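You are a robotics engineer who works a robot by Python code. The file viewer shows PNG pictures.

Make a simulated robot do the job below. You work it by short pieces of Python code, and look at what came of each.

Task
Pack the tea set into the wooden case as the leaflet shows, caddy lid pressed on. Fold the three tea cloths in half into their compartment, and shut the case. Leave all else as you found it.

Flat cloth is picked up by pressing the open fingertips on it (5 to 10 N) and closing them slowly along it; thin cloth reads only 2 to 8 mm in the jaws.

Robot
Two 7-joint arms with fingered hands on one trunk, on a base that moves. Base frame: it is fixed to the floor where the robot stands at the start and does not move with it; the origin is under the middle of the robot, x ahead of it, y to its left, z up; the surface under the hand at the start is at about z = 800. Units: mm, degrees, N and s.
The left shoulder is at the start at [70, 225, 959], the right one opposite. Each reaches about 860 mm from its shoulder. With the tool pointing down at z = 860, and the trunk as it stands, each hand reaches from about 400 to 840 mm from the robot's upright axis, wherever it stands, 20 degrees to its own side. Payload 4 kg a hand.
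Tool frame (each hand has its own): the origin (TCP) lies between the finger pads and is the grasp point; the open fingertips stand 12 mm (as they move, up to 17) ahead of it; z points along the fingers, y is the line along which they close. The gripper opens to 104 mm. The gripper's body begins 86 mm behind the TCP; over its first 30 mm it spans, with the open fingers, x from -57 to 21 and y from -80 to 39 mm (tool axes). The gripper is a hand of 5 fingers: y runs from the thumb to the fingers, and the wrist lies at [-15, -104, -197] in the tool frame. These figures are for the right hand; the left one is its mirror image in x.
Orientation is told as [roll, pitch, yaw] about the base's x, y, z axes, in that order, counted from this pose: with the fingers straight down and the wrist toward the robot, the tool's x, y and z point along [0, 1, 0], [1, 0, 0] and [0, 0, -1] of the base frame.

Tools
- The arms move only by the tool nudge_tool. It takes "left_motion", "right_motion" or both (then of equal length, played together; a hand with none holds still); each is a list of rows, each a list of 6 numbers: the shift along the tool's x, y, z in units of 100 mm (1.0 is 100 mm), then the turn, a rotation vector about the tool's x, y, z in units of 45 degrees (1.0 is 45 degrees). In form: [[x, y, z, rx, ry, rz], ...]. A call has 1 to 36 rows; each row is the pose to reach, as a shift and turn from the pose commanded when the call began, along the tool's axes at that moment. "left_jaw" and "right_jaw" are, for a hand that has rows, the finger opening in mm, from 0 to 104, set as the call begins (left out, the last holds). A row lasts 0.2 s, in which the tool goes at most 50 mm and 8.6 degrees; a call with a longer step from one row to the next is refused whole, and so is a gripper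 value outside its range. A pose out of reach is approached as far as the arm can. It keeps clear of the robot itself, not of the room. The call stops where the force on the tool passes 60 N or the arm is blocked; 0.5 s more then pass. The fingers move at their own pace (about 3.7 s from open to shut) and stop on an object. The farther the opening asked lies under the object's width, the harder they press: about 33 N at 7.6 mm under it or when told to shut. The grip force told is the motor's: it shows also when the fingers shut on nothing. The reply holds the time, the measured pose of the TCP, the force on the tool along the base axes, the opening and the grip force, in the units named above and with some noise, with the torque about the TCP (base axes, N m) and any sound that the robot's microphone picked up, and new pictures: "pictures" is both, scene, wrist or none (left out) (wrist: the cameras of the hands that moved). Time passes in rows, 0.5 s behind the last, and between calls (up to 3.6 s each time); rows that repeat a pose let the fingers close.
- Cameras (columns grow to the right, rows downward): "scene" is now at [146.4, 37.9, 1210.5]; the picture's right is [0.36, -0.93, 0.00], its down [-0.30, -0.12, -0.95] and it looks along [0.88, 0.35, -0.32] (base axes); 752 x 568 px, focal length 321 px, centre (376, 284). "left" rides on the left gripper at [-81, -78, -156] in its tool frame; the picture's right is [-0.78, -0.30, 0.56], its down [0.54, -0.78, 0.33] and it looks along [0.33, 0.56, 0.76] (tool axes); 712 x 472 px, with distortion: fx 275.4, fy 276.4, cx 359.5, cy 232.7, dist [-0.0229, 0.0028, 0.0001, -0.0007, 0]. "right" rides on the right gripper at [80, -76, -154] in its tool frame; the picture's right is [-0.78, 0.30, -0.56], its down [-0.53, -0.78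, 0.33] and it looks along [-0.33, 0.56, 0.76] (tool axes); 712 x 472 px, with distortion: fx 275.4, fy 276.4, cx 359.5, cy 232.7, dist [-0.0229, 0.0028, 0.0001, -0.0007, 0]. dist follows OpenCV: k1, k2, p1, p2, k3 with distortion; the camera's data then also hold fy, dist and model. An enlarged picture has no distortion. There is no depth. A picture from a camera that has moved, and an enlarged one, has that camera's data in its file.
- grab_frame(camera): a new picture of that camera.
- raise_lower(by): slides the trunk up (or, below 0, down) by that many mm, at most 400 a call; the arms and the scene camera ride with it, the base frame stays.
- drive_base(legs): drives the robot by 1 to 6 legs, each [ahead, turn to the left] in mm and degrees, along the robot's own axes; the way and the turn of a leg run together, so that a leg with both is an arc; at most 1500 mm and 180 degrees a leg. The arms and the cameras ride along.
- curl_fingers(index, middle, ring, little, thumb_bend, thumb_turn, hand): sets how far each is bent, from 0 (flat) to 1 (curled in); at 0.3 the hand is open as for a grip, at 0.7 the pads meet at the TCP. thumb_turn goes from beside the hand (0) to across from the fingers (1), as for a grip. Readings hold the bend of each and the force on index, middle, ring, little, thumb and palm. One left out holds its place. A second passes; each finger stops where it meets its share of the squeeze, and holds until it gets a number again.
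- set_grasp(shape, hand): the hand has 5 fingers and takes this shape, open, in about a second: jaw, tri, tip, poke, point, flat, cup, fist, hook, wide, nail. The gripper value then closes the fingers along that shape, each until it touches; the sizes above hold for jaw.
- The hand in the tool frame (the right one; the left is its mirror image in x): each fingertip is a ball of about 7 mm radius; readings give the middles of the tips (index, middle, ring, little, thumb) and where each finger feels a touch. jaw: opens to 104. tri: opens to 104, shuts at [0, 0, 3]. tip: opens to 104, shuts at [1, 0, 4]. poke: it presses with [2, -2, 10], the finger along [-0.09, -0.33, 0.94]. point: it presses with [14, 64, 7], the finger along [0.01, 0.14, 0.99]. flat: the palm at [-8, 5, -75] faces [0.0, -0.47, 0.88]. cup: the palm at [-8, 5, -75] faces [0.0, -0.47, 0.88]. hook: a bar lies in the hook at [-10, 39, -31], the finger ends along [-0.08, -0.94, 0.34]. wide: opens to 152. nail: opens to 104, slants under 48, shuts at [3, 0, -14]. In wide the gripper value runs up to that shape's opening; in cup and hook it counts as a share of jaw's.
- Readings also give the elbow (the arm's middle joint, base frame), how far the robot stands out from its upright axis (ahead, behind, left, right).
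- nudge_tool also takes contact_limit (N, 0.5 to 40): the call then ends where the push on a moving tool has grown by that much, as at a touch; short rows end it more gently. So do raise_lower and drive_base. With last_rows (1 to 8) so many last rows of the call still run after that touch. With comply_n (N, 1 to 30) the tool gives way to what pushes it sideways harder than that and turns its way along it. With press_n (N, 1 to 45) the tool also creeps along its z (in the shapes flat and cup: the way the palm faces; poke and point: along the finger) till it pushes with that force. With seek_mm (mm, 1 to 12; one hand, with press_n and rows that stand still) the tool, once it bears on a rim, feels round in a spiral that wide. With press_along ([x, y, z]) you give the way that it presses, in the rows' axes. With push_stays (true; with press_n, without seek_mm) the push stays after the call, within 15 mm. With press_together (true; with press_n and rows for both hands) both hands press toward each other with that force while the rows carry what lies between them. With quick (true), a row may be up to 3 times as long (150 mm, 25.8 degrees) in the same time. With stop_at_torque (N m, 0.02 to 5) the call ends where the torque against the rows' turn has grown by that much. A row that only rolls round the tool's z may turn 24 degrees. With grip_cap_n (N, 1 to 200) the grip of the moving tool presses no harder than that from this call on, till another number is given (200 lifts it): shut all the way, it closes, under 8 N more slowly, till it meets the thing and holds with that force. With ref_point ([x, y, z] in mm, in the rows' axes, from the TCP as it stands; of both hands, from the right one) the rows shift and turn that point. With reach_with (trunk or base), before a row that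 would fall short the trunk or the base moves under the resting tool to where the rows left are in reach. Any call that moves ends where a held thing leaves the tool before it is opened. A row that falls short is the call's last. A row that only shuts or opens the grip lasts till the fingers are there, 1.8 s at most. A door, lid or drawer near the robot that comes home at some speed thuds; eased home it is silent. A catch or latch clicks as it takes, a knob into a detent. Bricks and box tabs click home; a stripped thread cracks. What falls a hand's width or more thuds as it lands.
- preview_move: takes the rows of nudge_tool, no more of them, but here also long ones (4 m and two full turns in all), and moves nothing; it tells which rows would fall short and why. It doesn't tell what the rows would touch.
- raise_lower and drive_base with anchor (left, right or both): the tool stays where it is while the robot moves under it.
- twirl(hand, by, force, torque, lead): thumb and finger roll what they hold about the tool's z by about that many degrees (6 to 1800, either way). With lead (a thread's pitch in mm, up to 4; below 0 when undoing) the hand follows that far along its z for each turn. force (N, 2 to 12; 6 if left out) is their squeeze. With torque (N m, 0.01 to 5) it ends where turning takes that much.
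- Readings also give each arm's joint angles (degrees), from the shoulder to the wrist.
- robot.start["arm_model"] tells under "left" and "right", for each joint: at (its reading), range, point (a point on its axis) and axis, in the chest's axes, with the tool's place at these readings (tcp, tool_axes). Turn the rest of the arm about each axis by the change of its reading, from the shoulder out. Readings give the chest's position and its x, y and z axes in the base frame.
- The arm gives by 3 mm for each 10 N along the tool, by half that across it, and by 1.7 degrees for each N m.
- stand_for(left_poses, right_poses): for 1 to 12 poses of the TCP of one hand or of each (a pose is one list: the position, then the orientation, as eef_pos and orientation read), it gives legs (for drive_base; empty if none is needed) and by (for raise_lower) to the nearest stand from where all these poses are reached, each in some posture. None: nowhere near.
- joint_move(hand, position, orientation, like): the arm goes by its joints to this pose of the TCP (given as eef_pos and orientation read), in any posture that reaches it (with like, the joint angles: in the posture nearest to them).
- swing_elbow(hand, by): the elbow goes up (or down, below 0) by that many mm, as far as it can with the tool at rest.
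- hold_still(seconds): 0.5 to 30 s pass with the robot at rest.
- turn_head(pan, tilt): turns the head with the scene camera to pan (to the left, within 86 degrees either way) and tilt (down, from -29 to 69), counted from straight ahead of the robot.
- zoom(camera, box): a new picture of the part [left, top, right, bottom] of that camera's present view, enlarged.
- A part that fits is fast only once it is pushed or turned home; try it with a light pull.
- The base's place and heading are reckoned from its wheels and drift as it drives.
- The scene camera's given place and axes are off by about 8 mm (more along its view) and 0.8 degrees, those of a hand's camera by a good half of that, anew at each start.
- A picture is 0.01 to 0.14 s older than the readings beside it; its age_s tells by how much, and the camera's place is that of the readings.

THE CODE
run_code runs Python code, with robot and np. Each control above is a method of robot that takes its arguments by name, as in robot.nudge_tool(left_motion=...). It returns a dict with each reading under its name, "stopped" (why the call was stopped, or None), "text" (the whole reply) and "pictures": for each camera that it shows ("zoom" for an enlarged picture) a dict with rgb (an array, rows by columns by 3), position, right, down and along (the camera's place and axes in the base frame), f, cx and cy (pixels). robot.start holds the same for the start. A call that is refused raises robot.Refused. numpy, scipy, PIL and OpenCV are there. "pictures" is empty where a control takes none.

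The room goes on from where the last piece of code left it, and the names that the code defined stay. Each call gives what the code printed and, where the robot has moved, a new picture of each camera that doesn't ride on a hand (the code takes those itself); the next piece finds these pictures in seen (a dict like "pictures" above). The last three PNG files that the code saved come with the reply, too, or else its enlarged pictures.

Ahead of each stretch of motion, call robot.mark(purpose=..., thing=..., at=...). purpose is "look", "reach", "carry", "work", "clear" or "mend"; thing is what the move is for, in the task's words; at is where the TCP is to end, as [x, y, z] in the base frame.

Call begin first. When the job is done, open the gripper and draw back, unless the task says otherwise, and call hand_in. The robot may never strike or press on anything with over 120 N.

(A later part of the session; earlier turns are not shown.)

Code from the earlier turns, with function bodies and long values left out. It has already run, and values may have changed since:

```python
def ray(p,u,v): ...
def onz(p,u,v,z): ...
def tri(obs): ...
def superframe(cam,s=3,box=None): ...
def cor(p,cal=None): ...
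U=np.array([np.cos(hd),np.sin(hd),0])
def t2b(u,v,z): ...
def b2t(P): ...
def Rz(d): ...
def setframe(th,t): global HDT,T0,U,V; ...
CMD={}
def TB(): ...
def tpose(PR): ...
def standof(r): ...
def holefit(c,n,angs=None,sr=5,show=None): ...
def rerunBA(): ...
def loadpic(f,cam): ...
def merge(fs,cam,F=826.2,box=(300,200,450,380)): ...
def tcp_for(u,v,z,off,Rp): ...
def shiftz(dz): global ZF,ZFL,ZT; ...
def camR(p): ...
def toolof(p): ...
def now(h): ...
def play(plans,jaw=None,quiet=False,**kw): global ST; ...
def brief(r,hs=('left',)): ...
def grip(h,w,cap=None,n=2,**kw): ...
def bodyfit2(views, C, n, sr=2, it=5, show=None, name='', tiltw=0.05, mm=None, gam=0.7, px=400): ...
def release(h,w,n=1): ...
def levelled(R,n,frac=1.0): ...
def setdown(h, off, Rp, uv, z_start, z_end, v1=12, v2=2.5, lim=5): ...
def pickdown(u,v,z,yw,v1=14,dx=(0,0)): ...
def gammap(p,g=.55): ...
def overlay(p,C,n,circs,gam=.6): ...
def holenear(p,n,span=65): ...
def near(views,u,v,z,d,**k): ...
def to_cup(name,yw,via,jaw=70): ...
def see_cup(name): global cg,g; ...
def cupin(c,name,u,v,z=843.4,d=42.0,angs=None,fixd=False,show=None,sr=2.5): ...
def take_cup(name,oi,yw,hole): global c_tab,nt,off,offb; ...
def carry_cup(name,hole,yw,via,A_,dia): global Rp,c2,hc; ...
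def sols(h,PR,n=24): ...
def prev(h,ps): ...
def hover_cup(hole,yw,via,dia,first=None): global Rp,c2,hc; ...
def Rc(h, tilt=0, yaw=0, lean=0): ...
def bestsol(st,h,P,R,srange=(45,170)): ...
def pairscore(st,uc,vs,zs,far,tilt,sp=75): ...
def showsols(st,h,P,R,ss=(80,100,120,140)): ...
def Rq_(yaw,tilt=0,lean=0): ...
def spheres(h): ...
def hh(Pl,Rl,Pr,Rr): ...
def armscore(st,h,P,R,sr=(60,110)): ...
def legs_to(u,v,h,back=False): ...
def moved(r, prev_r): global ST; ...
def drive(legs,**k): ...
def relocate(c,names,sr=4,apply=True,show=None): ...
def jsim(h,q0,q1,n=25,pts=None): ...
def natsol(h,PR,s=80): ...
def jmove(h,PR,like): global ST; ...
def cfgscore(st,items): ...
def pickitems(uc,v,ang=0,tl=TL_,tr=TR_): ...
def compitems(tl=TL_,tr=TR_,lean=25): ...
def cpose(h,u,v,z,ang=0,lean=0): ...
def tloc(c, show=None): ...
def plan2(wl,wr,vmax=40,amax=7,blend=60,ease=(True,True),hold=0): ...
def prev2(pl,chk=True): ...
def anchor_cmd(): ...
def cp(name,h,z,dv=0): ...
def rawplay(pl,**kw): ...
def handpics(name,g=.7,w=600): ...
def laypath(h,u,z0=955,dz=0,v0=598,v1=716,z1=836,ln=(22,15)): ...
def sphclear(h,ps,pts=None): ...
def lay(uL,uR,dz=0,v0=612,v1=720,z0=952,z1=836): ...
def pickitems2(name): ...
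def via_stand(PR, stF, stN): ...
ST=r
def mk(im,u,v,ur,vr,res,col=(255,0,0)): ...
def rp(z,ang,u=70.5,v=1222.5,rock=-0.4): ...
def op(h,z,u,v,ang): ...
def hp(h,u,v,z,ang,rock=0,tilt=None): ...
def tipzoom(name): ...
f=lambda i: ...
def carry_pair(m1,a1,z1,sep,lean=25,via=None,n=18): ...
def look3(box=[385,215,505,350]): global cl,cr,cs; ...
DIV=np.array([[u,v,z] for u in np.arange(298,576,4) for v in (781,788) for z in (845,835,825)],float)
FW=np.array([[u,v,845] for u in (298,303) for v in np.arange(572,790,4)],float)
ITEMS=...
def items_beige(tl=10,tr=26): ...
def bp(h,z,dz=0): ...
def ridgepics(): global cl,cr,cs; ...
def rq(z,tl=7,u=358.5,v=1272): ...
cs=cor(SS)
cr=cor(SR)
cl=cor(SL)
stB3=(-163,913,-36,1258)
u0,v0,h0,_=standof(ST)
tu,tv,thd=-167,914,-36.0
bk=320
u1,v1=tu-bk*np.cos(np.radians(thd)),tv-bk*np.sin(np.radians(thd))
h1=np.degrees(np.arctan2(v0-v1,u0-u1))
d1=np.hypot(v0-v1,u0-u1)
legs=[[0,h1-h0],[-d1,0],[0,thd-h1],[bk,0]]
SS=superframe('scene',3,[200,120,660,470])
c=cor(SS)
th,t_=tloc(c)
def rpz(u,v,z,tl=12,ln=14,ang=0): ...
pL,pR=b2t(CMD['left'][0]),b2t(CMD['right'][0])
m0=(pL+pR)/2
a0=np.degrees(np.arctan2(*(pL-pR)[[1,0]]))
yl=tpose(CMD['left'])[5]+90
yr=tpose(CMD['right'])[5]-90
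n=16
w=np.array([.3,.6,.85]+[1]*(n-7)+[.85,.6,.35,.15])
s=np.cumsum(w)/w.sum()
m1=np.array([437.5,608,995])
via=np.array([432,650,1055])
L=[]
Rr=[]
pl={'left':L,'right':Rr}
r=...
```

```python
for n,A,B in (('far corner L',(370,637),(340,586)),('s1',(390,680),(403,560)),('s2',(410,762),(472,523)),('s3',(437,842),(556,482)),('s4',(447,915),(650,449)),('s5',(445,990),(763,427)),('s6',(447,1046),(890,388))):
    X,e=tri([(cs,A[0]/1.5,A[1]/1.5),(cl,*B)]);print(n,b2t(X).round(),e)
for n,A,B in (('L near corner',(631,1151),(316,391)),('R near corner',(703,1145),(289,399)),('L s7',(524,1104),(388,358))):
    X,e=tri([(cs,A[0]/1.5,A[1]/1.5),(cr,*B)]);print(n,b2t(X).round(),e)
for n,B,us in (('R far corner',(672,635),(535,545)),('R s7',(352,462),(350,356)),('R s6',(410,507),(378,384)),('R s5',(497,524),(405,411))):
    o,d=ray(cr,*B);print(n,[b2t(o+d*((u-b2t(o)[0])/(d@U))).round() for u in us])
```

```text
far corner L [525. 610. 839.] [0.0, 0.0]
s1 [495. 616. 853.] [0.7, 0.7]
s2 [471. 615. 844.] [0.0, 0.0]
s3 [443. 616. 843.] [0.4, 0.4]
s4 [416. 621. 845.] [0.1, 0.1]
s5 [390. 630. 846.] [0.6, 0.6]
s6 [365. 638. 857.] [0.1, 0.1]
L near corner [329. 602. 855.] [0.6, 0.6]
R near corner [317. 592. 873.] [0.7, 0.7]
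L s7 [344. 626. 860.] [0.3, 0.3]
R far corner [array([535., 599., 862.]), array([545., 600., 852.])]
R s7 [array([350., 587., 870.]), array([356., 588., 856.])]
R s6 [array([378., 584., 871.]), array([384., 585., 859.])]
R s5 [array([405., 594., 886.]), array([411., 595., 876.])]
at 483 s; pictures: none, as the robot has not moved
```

```python
pl=plan2([cpose('left',523,605,973)],[rpz(355.5,610,959,tl=7,ln=16)],vmax=9,amax=3)
print(sphclear('left',pl['left']),sphclear('right',pl['right']))
if prev2(pl):
    robot.mark(purpose='carry',thing='beige tea cloth',at=[float(x) for x in t2b(523,745,845)])
    r=play(pl);look3([400,195,520,350])
    print(r['left_fingertips'][0],r['left_fingertips'][4],r['right_fingertips'][0],r['right_fingertips'][4])
```

```text
49 71
['every row is in reach']
rows 7 hand gap 34
L tcp [523.1 604.9 972.7   9.9  -0.2 -89.6] F(uvz) [-1.4  0.   1.1] w 3.3 g 5.8 ff [0.1, 0.1, 0.0, 0.0, 0.0, 0.0] elb [ 340.  974. 1196.] q [ 78.  25. -81.  51.  91. -49. -36.]
R tcp [353.8 610.3 959.5  -6.5  15.8  89.9] F(uvz) [1.7 2.1 1.6] w 4.3 g 12.1 ff [0.0, 0.0, 0.0, 0.1, 0.0, 0.1] elb [  38.  523. 1190.] q [ 78.  -1. -80.  47.  94. -80. -84.]
t 484.7 stopped:   chest z 1257.2
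[-1.8, 3.4, 3.1] [0.3, -11.1, 2.0] [1.8, 5.5, 2.9] [-0.9, -9.1, 2.7]
at 486 s; pictures: scene, z1.png, z2.png, z3.png
```

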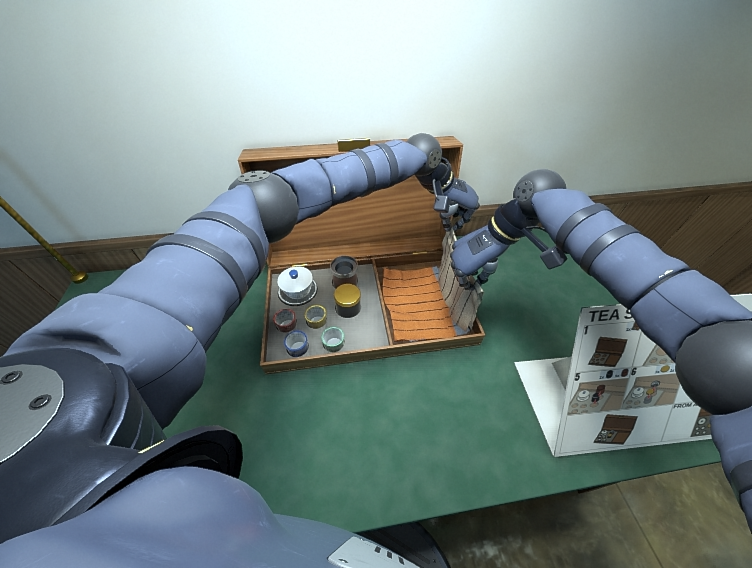

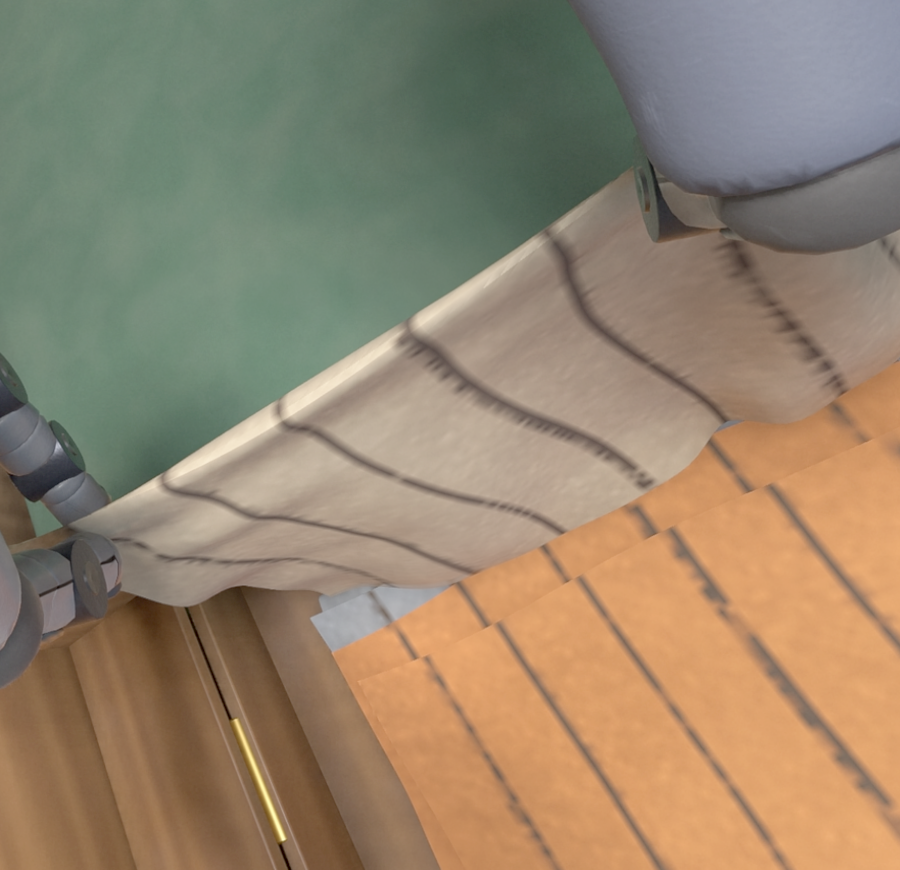

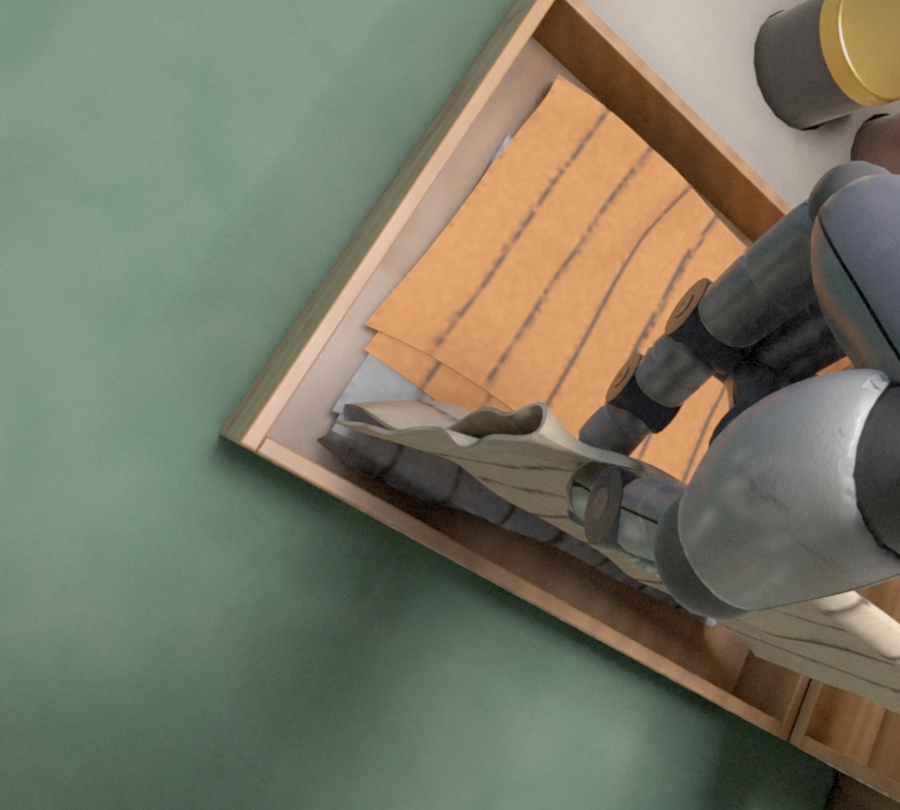

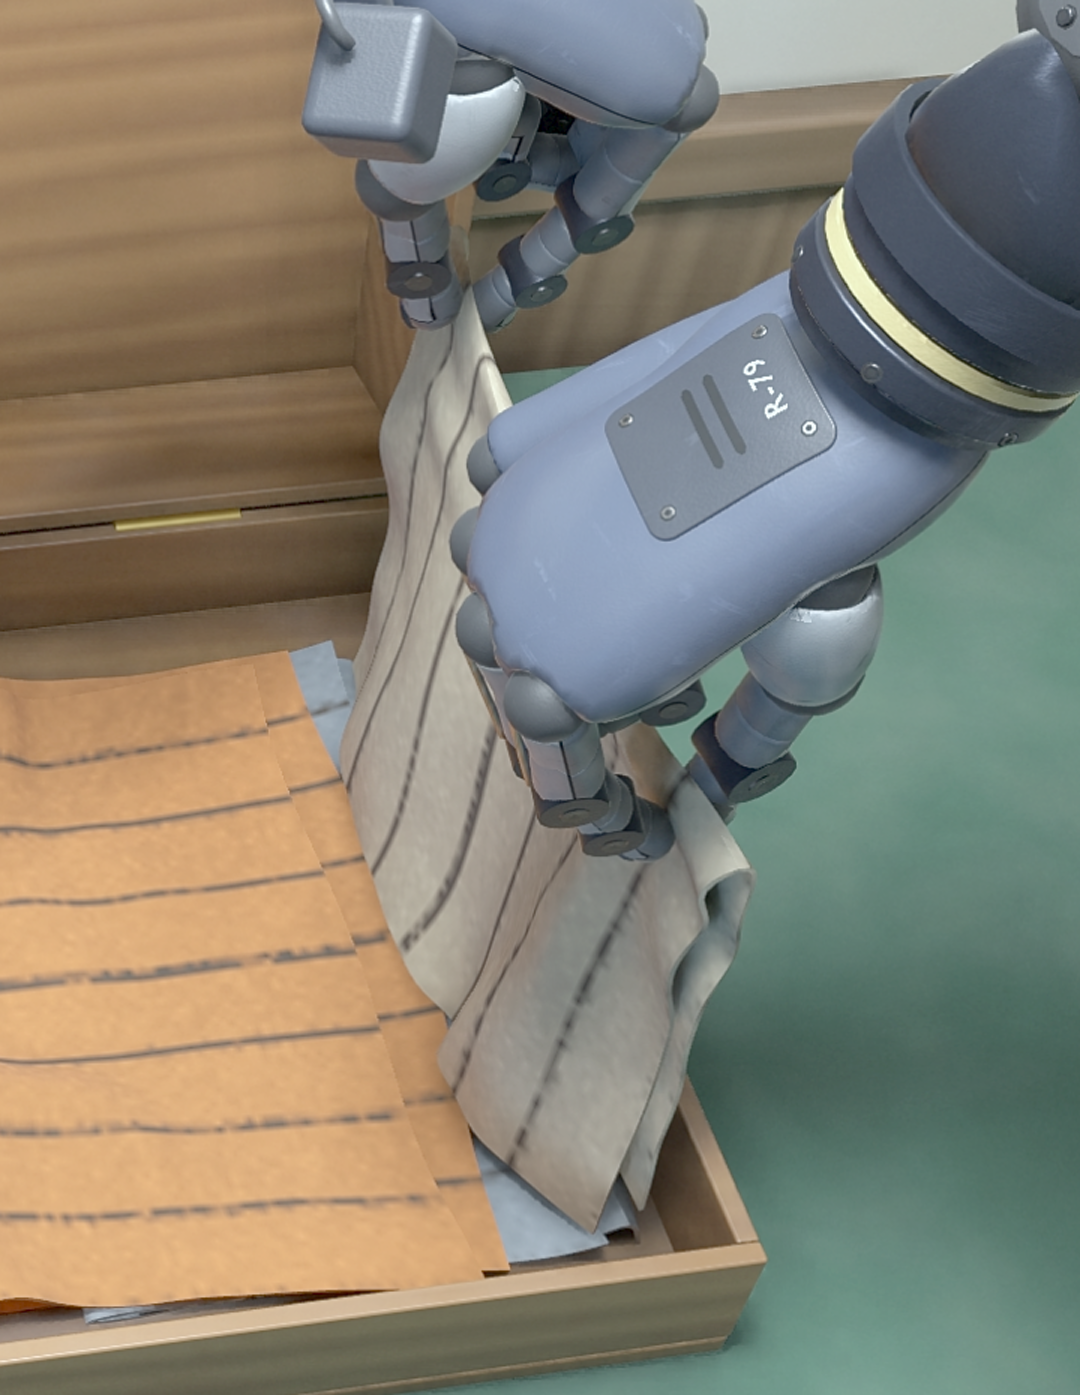

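```python
WL=[cpose('left',523,v,z) for v,z in [(595,970),(611,965),(633,959),(648,947)]]
WR=[rpz(355.5,v,z,tl=7,ln=16) for v,z in [(600,956),(616,951),(638,945),(653,934)]]
pl=plan2(WL,WR,vmax=9,blend=4)
print([tuple(int(x) for x in b2t(p[0])[1:]) for p in pl['left']]);print(sphclear('left',pl['left']),sphclear('right',pl['right']))
if prev2(pl):
    r=play(pl);look3([390,205,510,355])
```

```text
[(602, 972), (597, 970), (603, 967), (611, 964), (618, 962), (626, 960), (633, 957), (640, 953), (644, 949), (647, 947), (647, 947)]
46 65
['every row is in reach']
rows 11 hand gap 34
L tcp [523.2 648.1 946.8   9.9  -0.2 -89.6] F(uvz) [-3.2 -0.3 -0.1] w 3.3 g 5.2 ff [0.1, 0.1, 0.1, 0.0, 0.0, 0.0] elb [ 345. 1018. 1182.] q [ 74.  32. -81.  59.  90. -47. -35.]
R tcp [353.9 654.1 934.2  -6.5  15.8  89.9] F(uvz) [1.  1.6 2.1] w 4.3 g 12.1 ff [0.0, 0.0, 0.1, 0.1, 0.0, 0.0] elb [  45.  537. 1184.] q [ 77.  -4. -86.  49.  96. -74. -80.]
t 488.4 stopped:   chest z 1257.9
at 489 s; pictures: scene, z1.png, z2.png, z3.png
```

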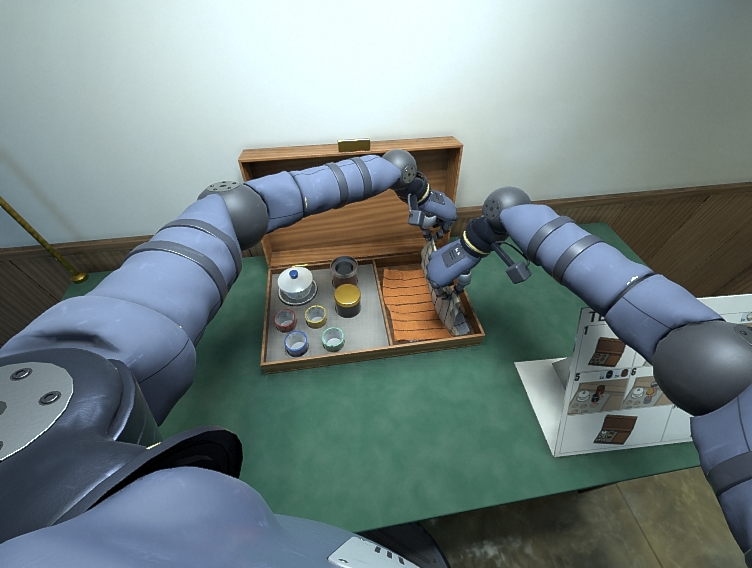

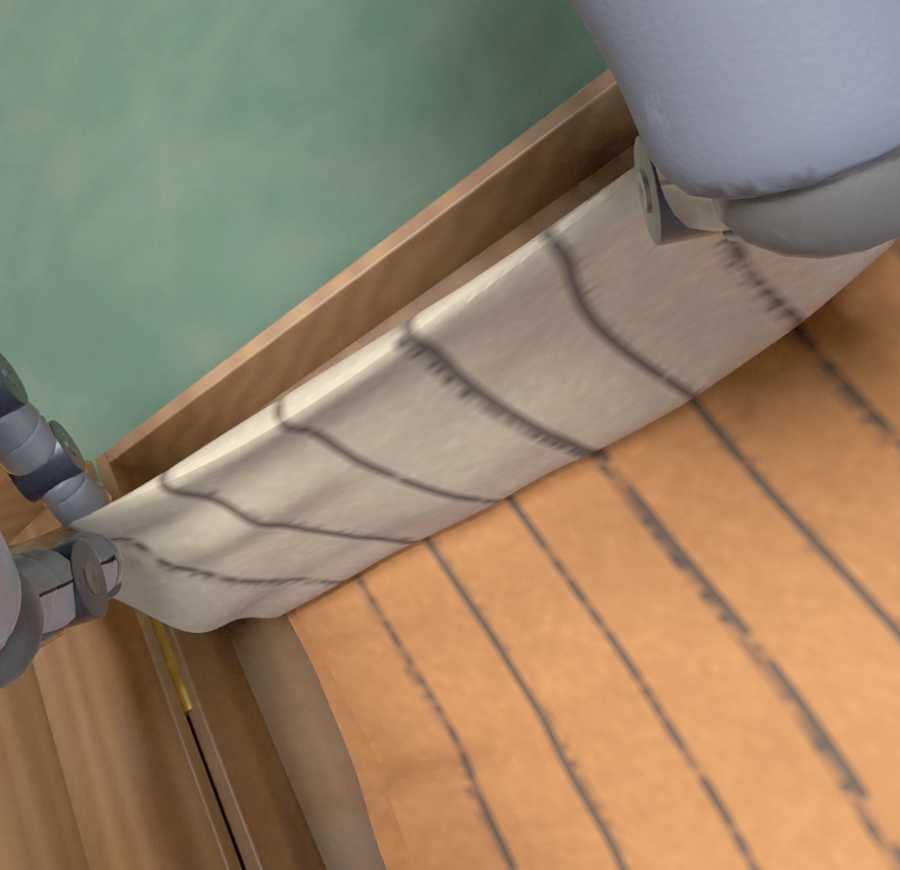

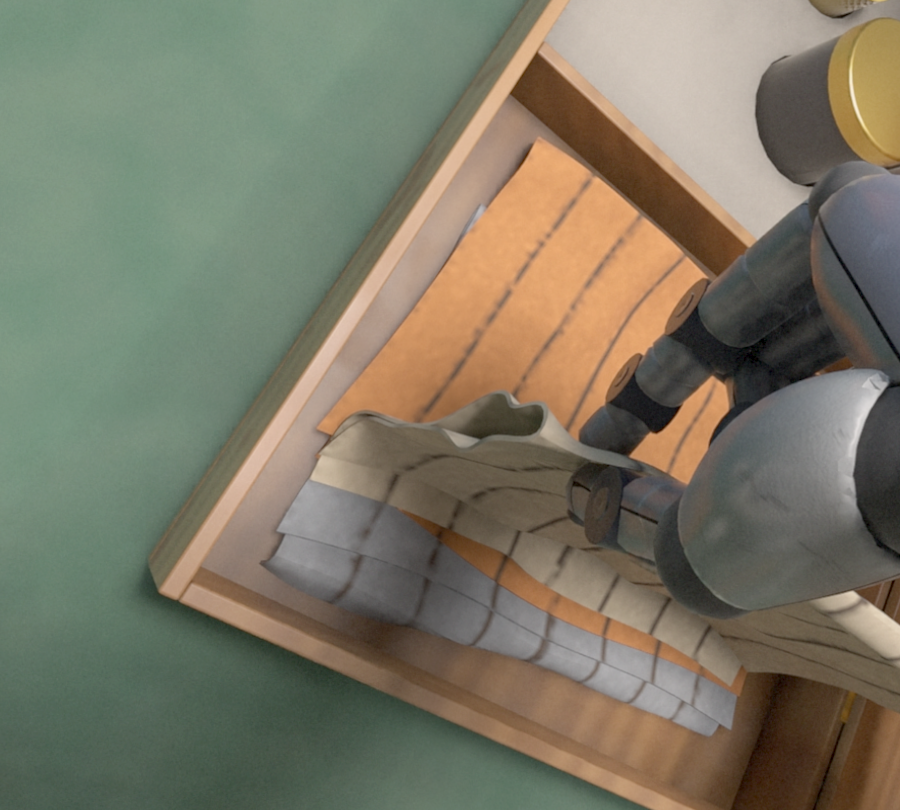

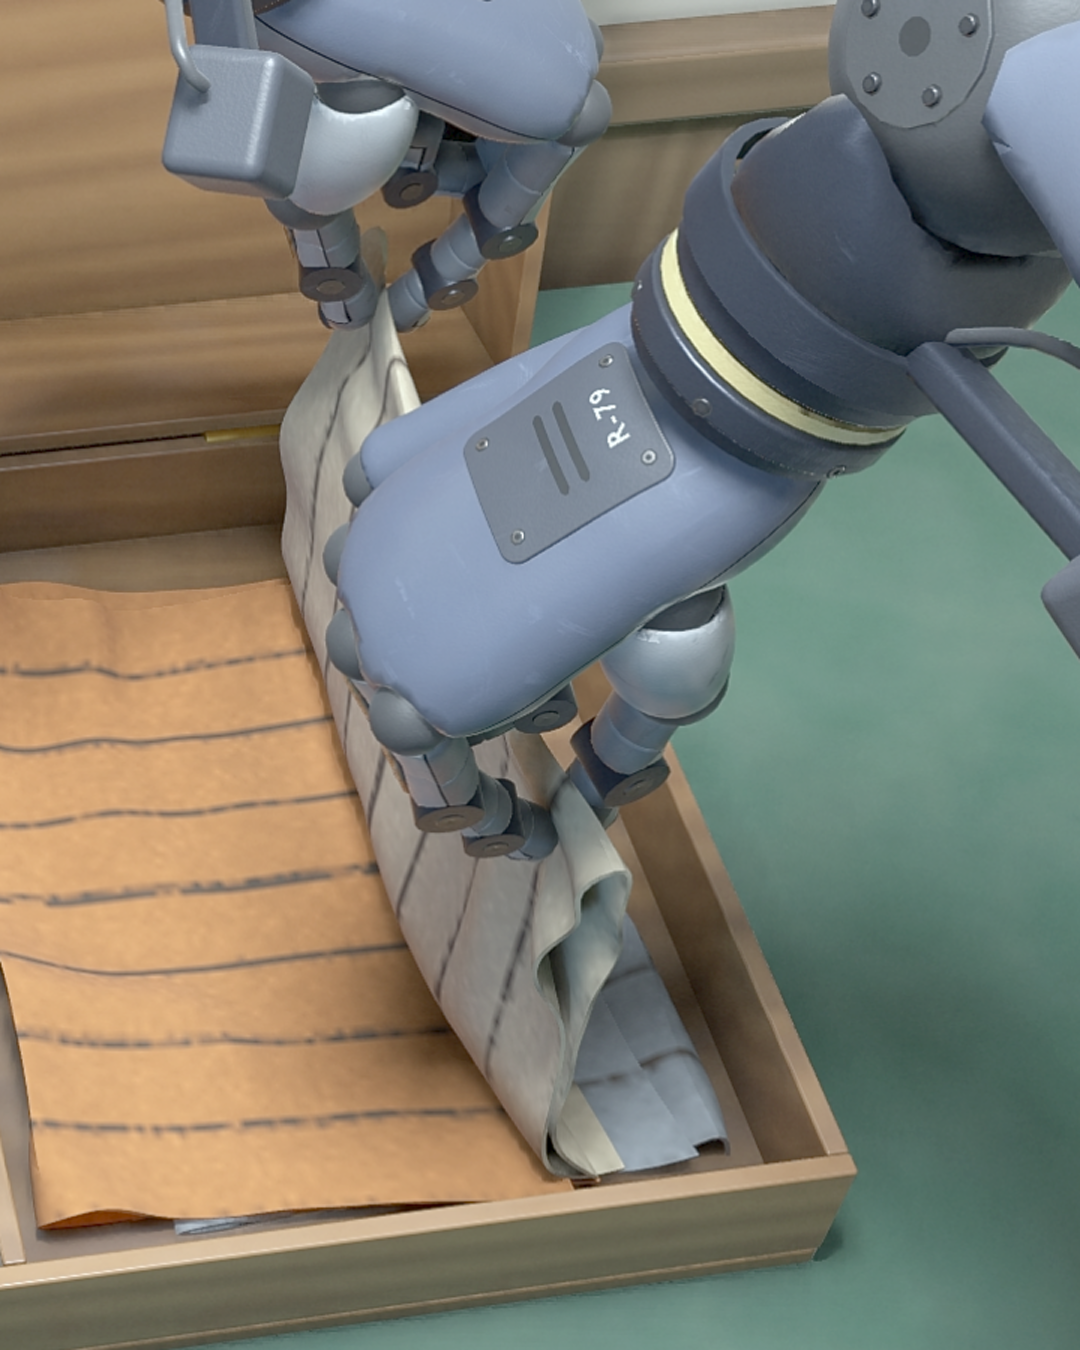

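```python
for B in ((309,479),(400,508),(560,593),(732,684)): print('L edge',b2t(onz(cr,*B,816)).round())
WL=[cpose('left',523,v,z) for v,z in [(645,956),(626,956),(625,945)]]
WR=[rpz(355.5,v,z,tl=7,ln=16) for v,z in [(652,941),(636,941),(635,933)]]
pl=plan2(WL,WR,vmax=7,blend=5)
print([tuple(int(x) for x in b2t(p[0])[1:]) for p in pl['left']])
if prev2(pl):
    r=play(pl);look3([390,205,510,355])
```

```text
L edge [327. 617. 816.]
L edge [360. 623. 816.]
L edge [436. 625. 816.]
L edge [539. 629. 816.]
[(647, 949), (645, 953), (639, 956), (632, 956), (626, 953), (625, 948), (625, 946), (624, 945)]
['every row is in reach']
rows 8 hand gap 30
L tcp [522.6 624.7 944.6   9.9  -0.2 -89.6] F(uvz) [-1.5 -0.9  0.3] w 3.3 g 5.6 ff [0.0, 0.0, 0.0, 0.0, 0.1, 0.0] elb [ 341.  992. 1179.] q [ 74.  28. -80.  54.  90. -47. -36.]
R tcp [353.5 635.  933.3  -6.6  15.8  89.9] F(uvz) [-1.1  2.6 -0.7] w 4.3 g 11.8 ff [0.1, 0.0, 0.0, 0.1, 0.0, 0.1] elb [  42.  531. 1183.] q [ 76.  -3. -85.  47.  96. -75. -82.]
t 490.6 stopped:   chest z 1257.9
at 494 s; pictures: scene, z1.png, z2.png, z3.png
```

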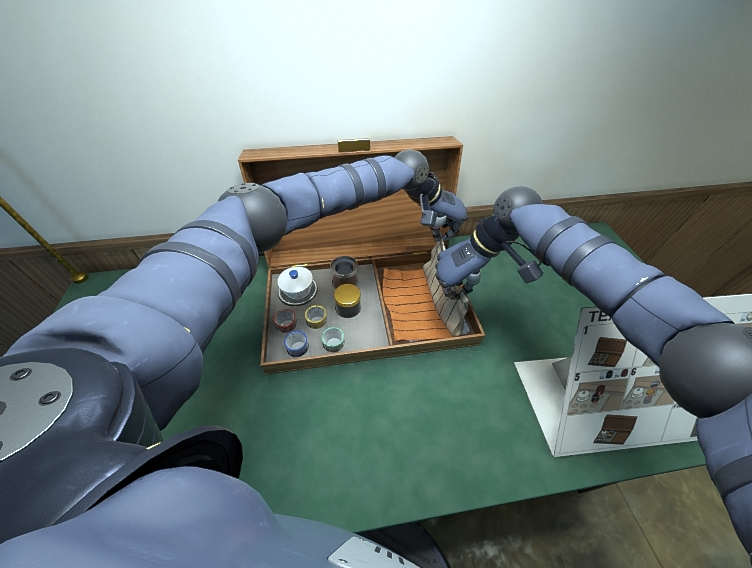

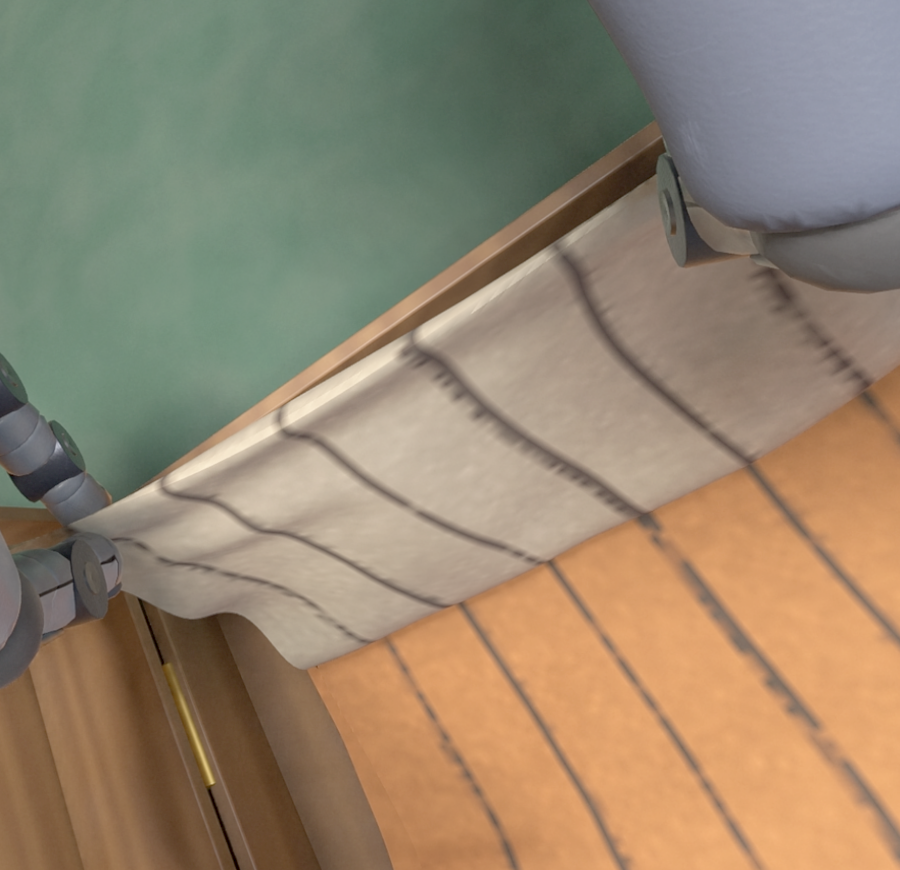

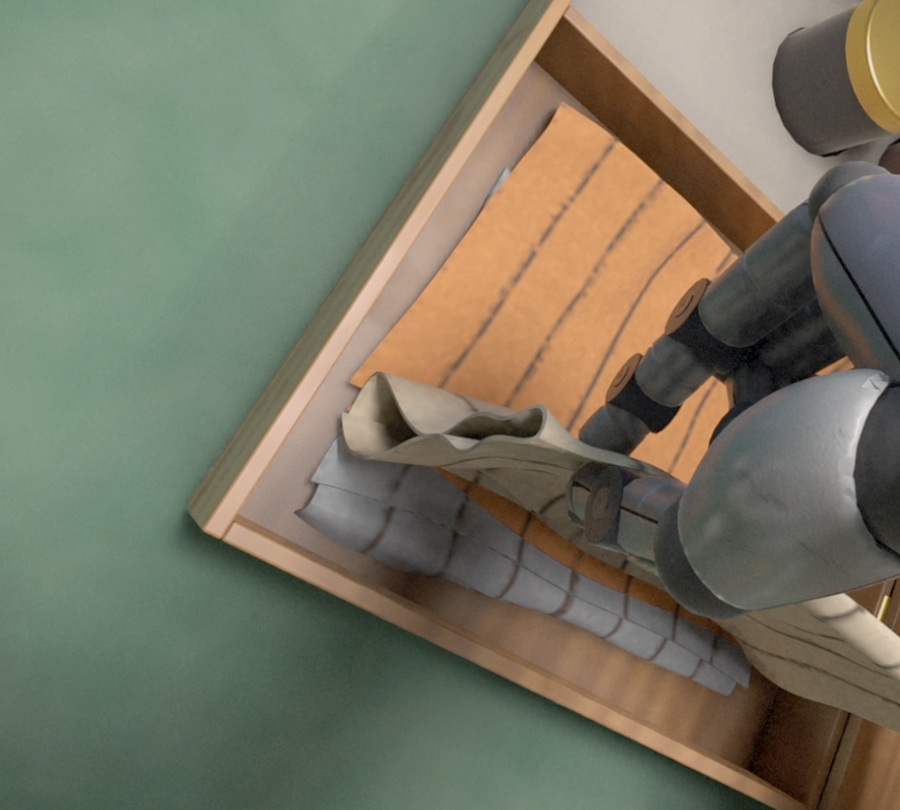

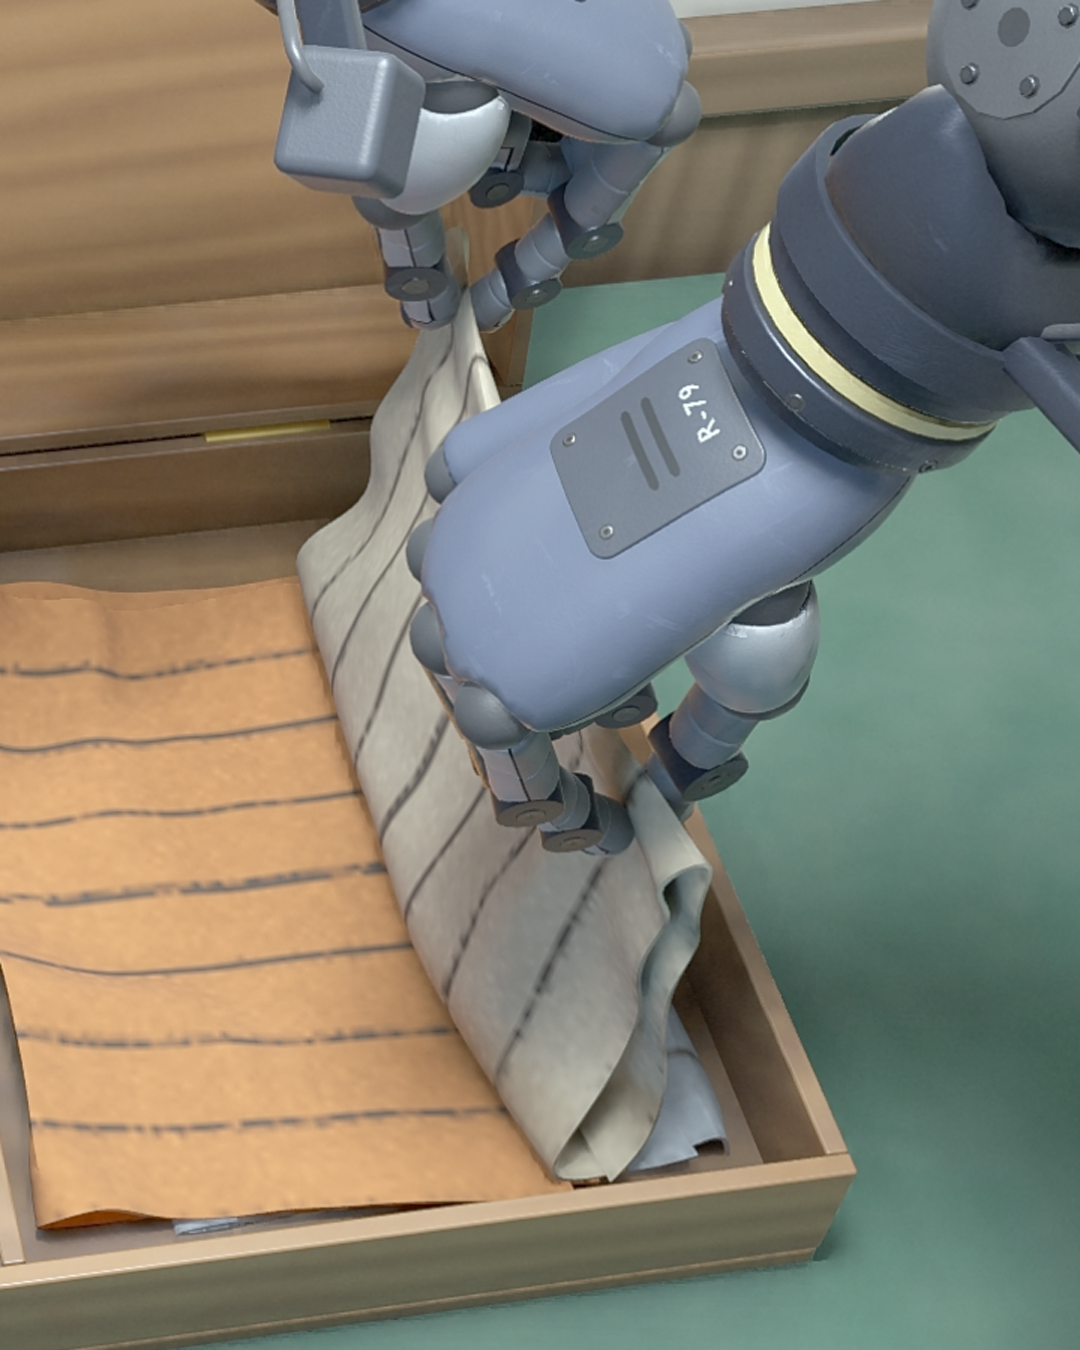

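```python
WL=[cpose('left',523,v,z) for v,z in [(668,946),(708,902),(734,867),(746,847)]]
WR=[rpz(355.5,v,z,tl=t,ln=l) for v,z,t,l in [(664,933,7,16),(700,895,8,13),(724,865,9,6),(736,847,10,0)]]
pl=plan2(WL,WR,vmax=13,blend=8)
print(sphclear('left',pl['left']),sphclear('right',pl['right']),sphclear('right',pl['right'],DIV),sphclear('left',pl['left'],DIV),sphclear('right',pl['right'],FW),sphclear('left',pl['left'],ITEMS))
if prev2(pl):
    r=play(pl);look3([370,225,505,360])
```

```text
57 81 23 21 33 34
['every row is in reach']
rows 16 hand gap 31
L tcp [522.7 746.3 846.1   9.9  -0.2 -89.6] F(uvz) [-2.  -2.5  1.8] w 3.3 g 5.2 ff [0.0, 0.0, 0.1, 0.1, 0.0, 0.0] elb [ 333. 1092. 1142.] q [ 63.  43. -82.  65.  95. -37. -46.]
R tcp [353.4 736.2 847.2  -9.4   0.2  89.8] F(uvz) [1.8 2.7 0.1] w 4.3 g 12.5 ff [0.0, 0.1, 0.1, 0.0, 0.0, 0.0] elb [  38.  577. 1116.] q [ 64.  -9. -81.  40. 100. -65. -91.]
t 497.8 stopped:   chest z 1256.5
at 498 s; pictures: scene, z1.png, z2.png, z3.png
```

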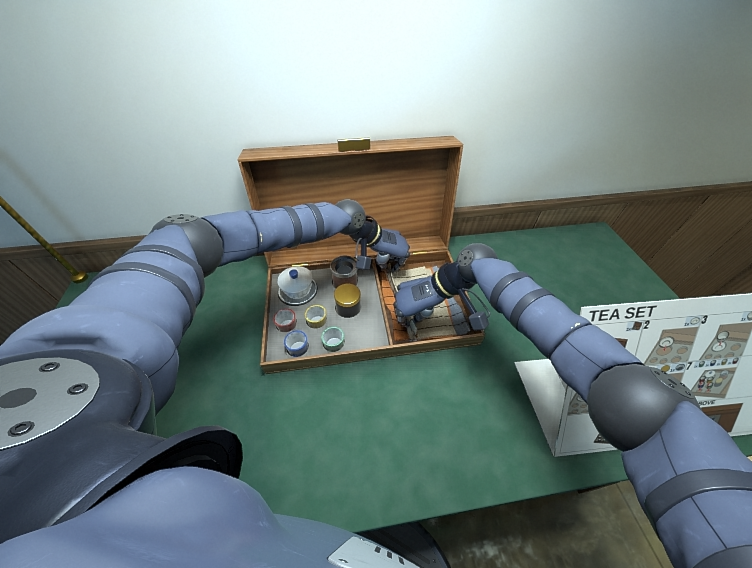

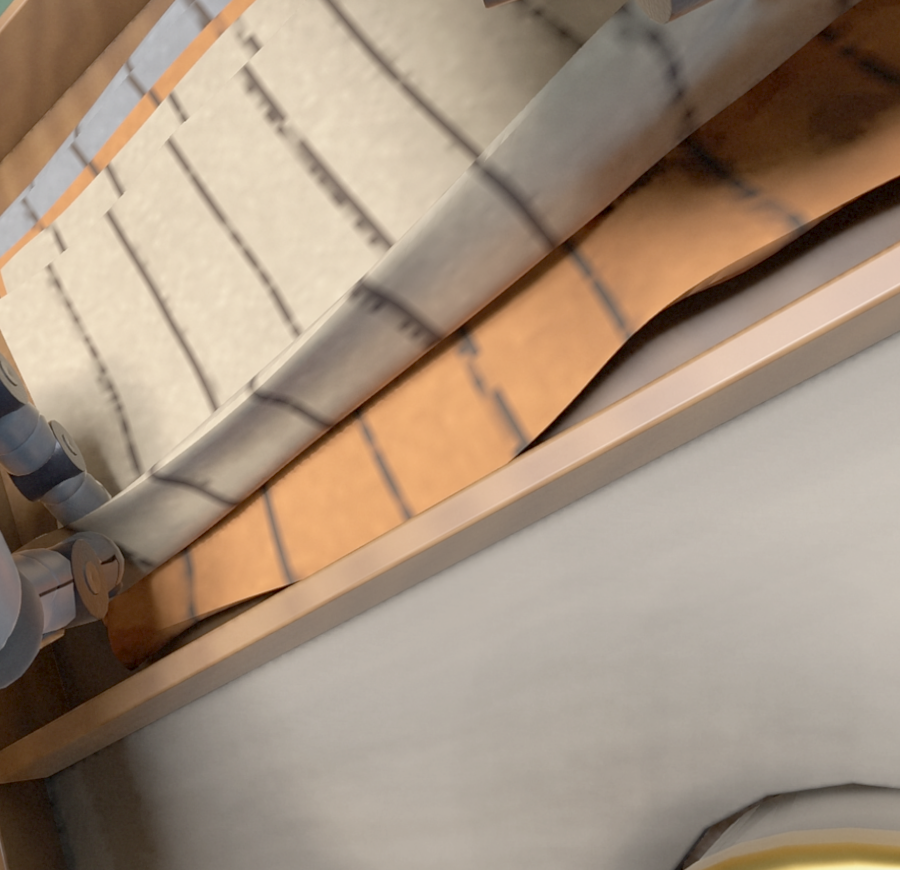

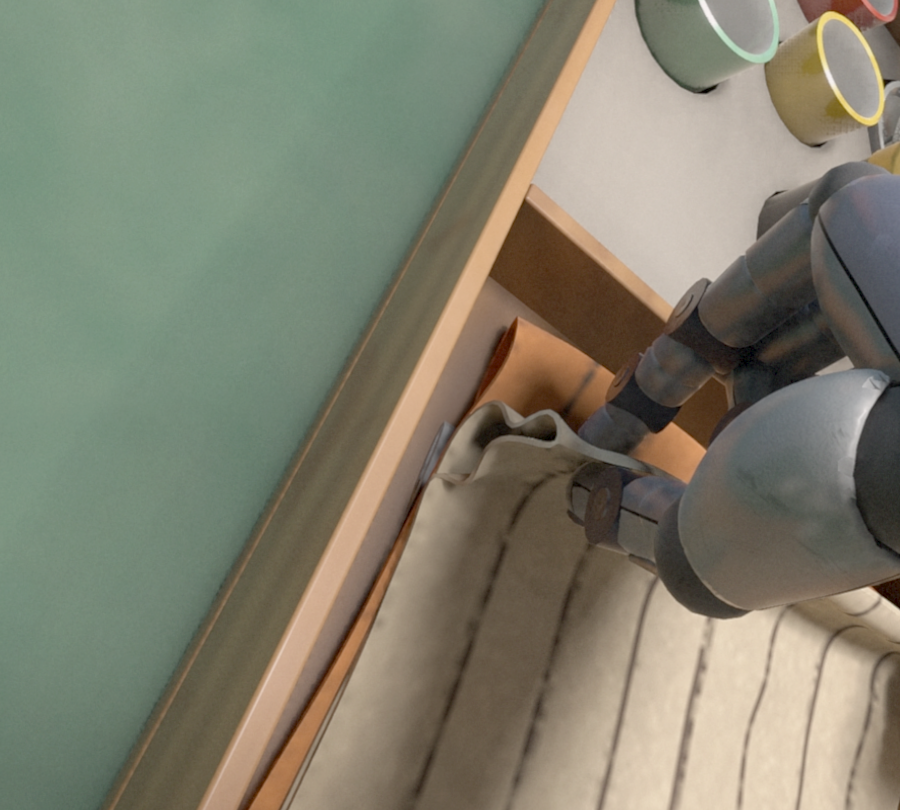

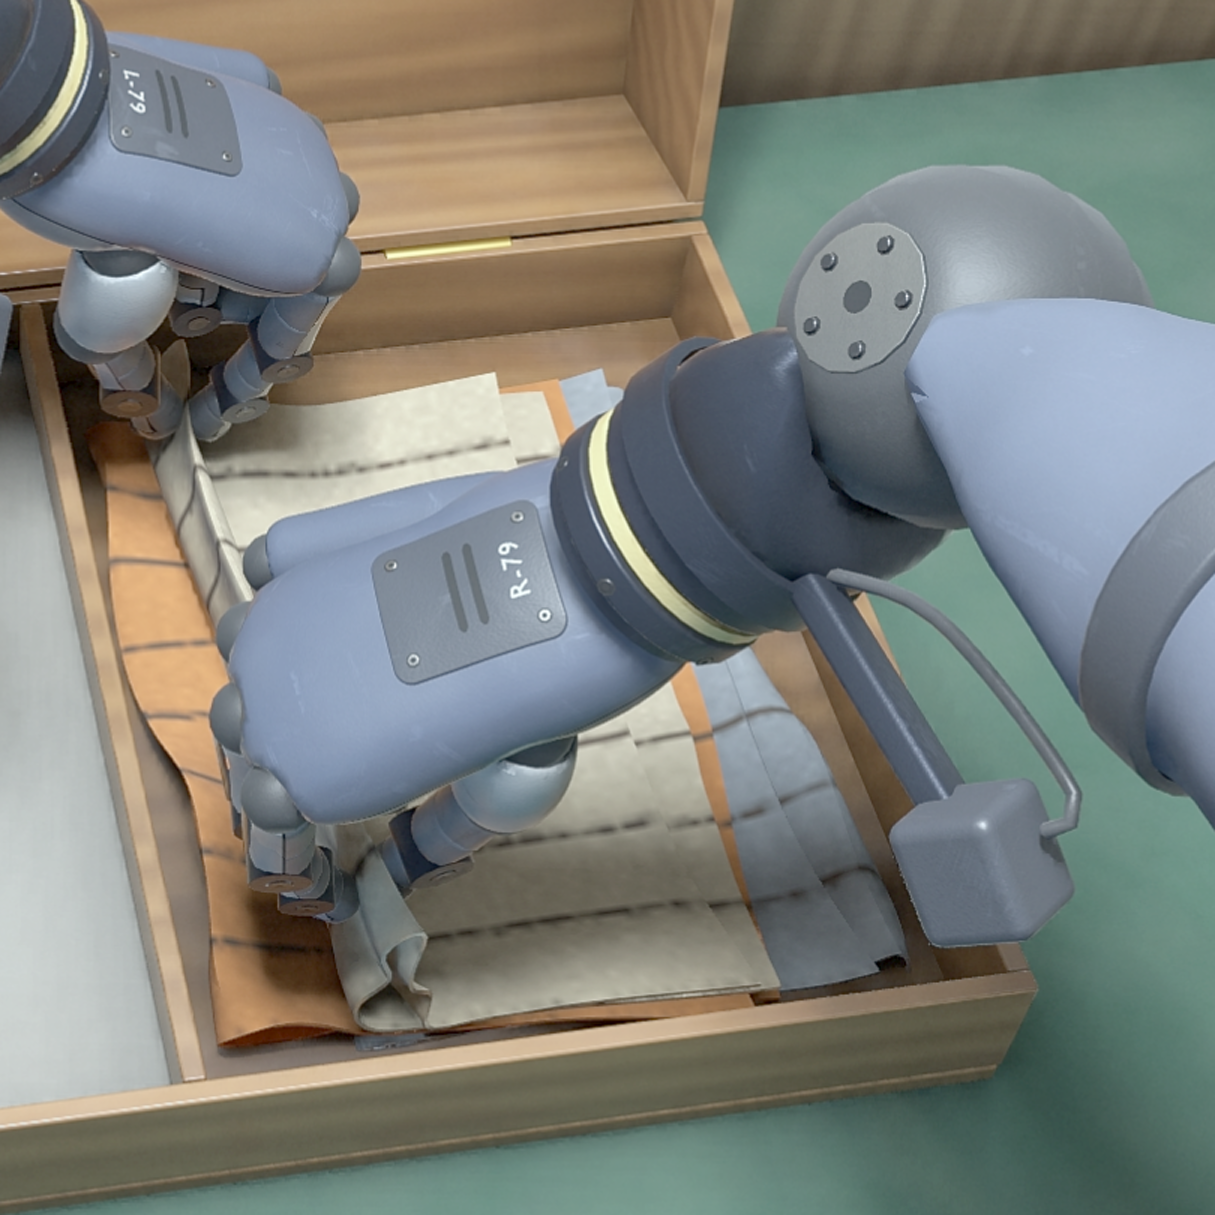

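```python
WL=[cpose('left',523,751,840)];WR=[rpz(355.5,745,841,tl=13,ln=-7)]
pl=plan2(WL,WR,vmax=5,amax=3)
print(sphclear('right',pl['right']),sphclear('right',pl['right'],DIV),sphclear('left',pl['left'],DIV),sphclear('left',pl['left'],ITEMS),sphclear('right',pl['right'],FW))
if prev2(pl):
    r=play(pl,contact_limit=10)
    if not r['stopped']:
        robot.mark(purpose='clear',thing='beige tea cloth',at=[float(x) for x in t2b(515,750,930)])
        r=play({'left':[CMD['left']]*2,'right':[CMD['right']]*2},jaw=20)
    look3([370,225,505,360])
```

```text
120 14 13 26 31
['every row is in reach']
rows 6 hand gap 52
L tcp [522.5 750.8 839.6   9.9  -0.2 -89.6] F(uvz) [-1.6 -0.  -0.8] w 3.6 g 5.2 ff [0.0, 0.0, 0.0, 0.0, 0.1, 0.0] elb [ 332. 1094. 1140.] q [ 62.  43. -81.  65.  95. -36. -47.]
R tcp [353.3 745.2 841.7 -12.6  -6.8  89.6] F(uvz) [ 2.1 -0.9  0.4] w 4.3 g 11.3 ff [0.0, 0.0, 0.0, 0.0, 0.0, 0.0] elb [  28.  569. 1104.] q [ 61.  -7. -80.  41. 107. -62. -98.]
t 499.3 stopped:   chest z 1257.3
L tcp [522.7 750.9 839.6   9.9  -0.2 -89.6] F(uvz) [ 0.7  0.2 -1.3] w 23.1 g 0.1 ff [0.0, 0.0, 0.0, 0.0, 0.1, 0.0] elb [ 332. 1094. 1140.] q [ 62.  43. -81.  65.  95. -36. -47.]
R tcp [353.1 745.  841.7 -12.6  -6.8  89.6] F(uvz) [ 1.5 -1.5  0.2] w 19.1 g 0.0 ff [0.0, 0.1, 0.0, 0.0, 0.0, 0.0] elb [  28.  569. 1104.] q [ 61.  -7. -80.  41. 107. -62. -98.]
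t 500.7 stopped:   chest z 1257.3
at 501 s; pictures: scene, z1.png, z2.png, z3.png
```

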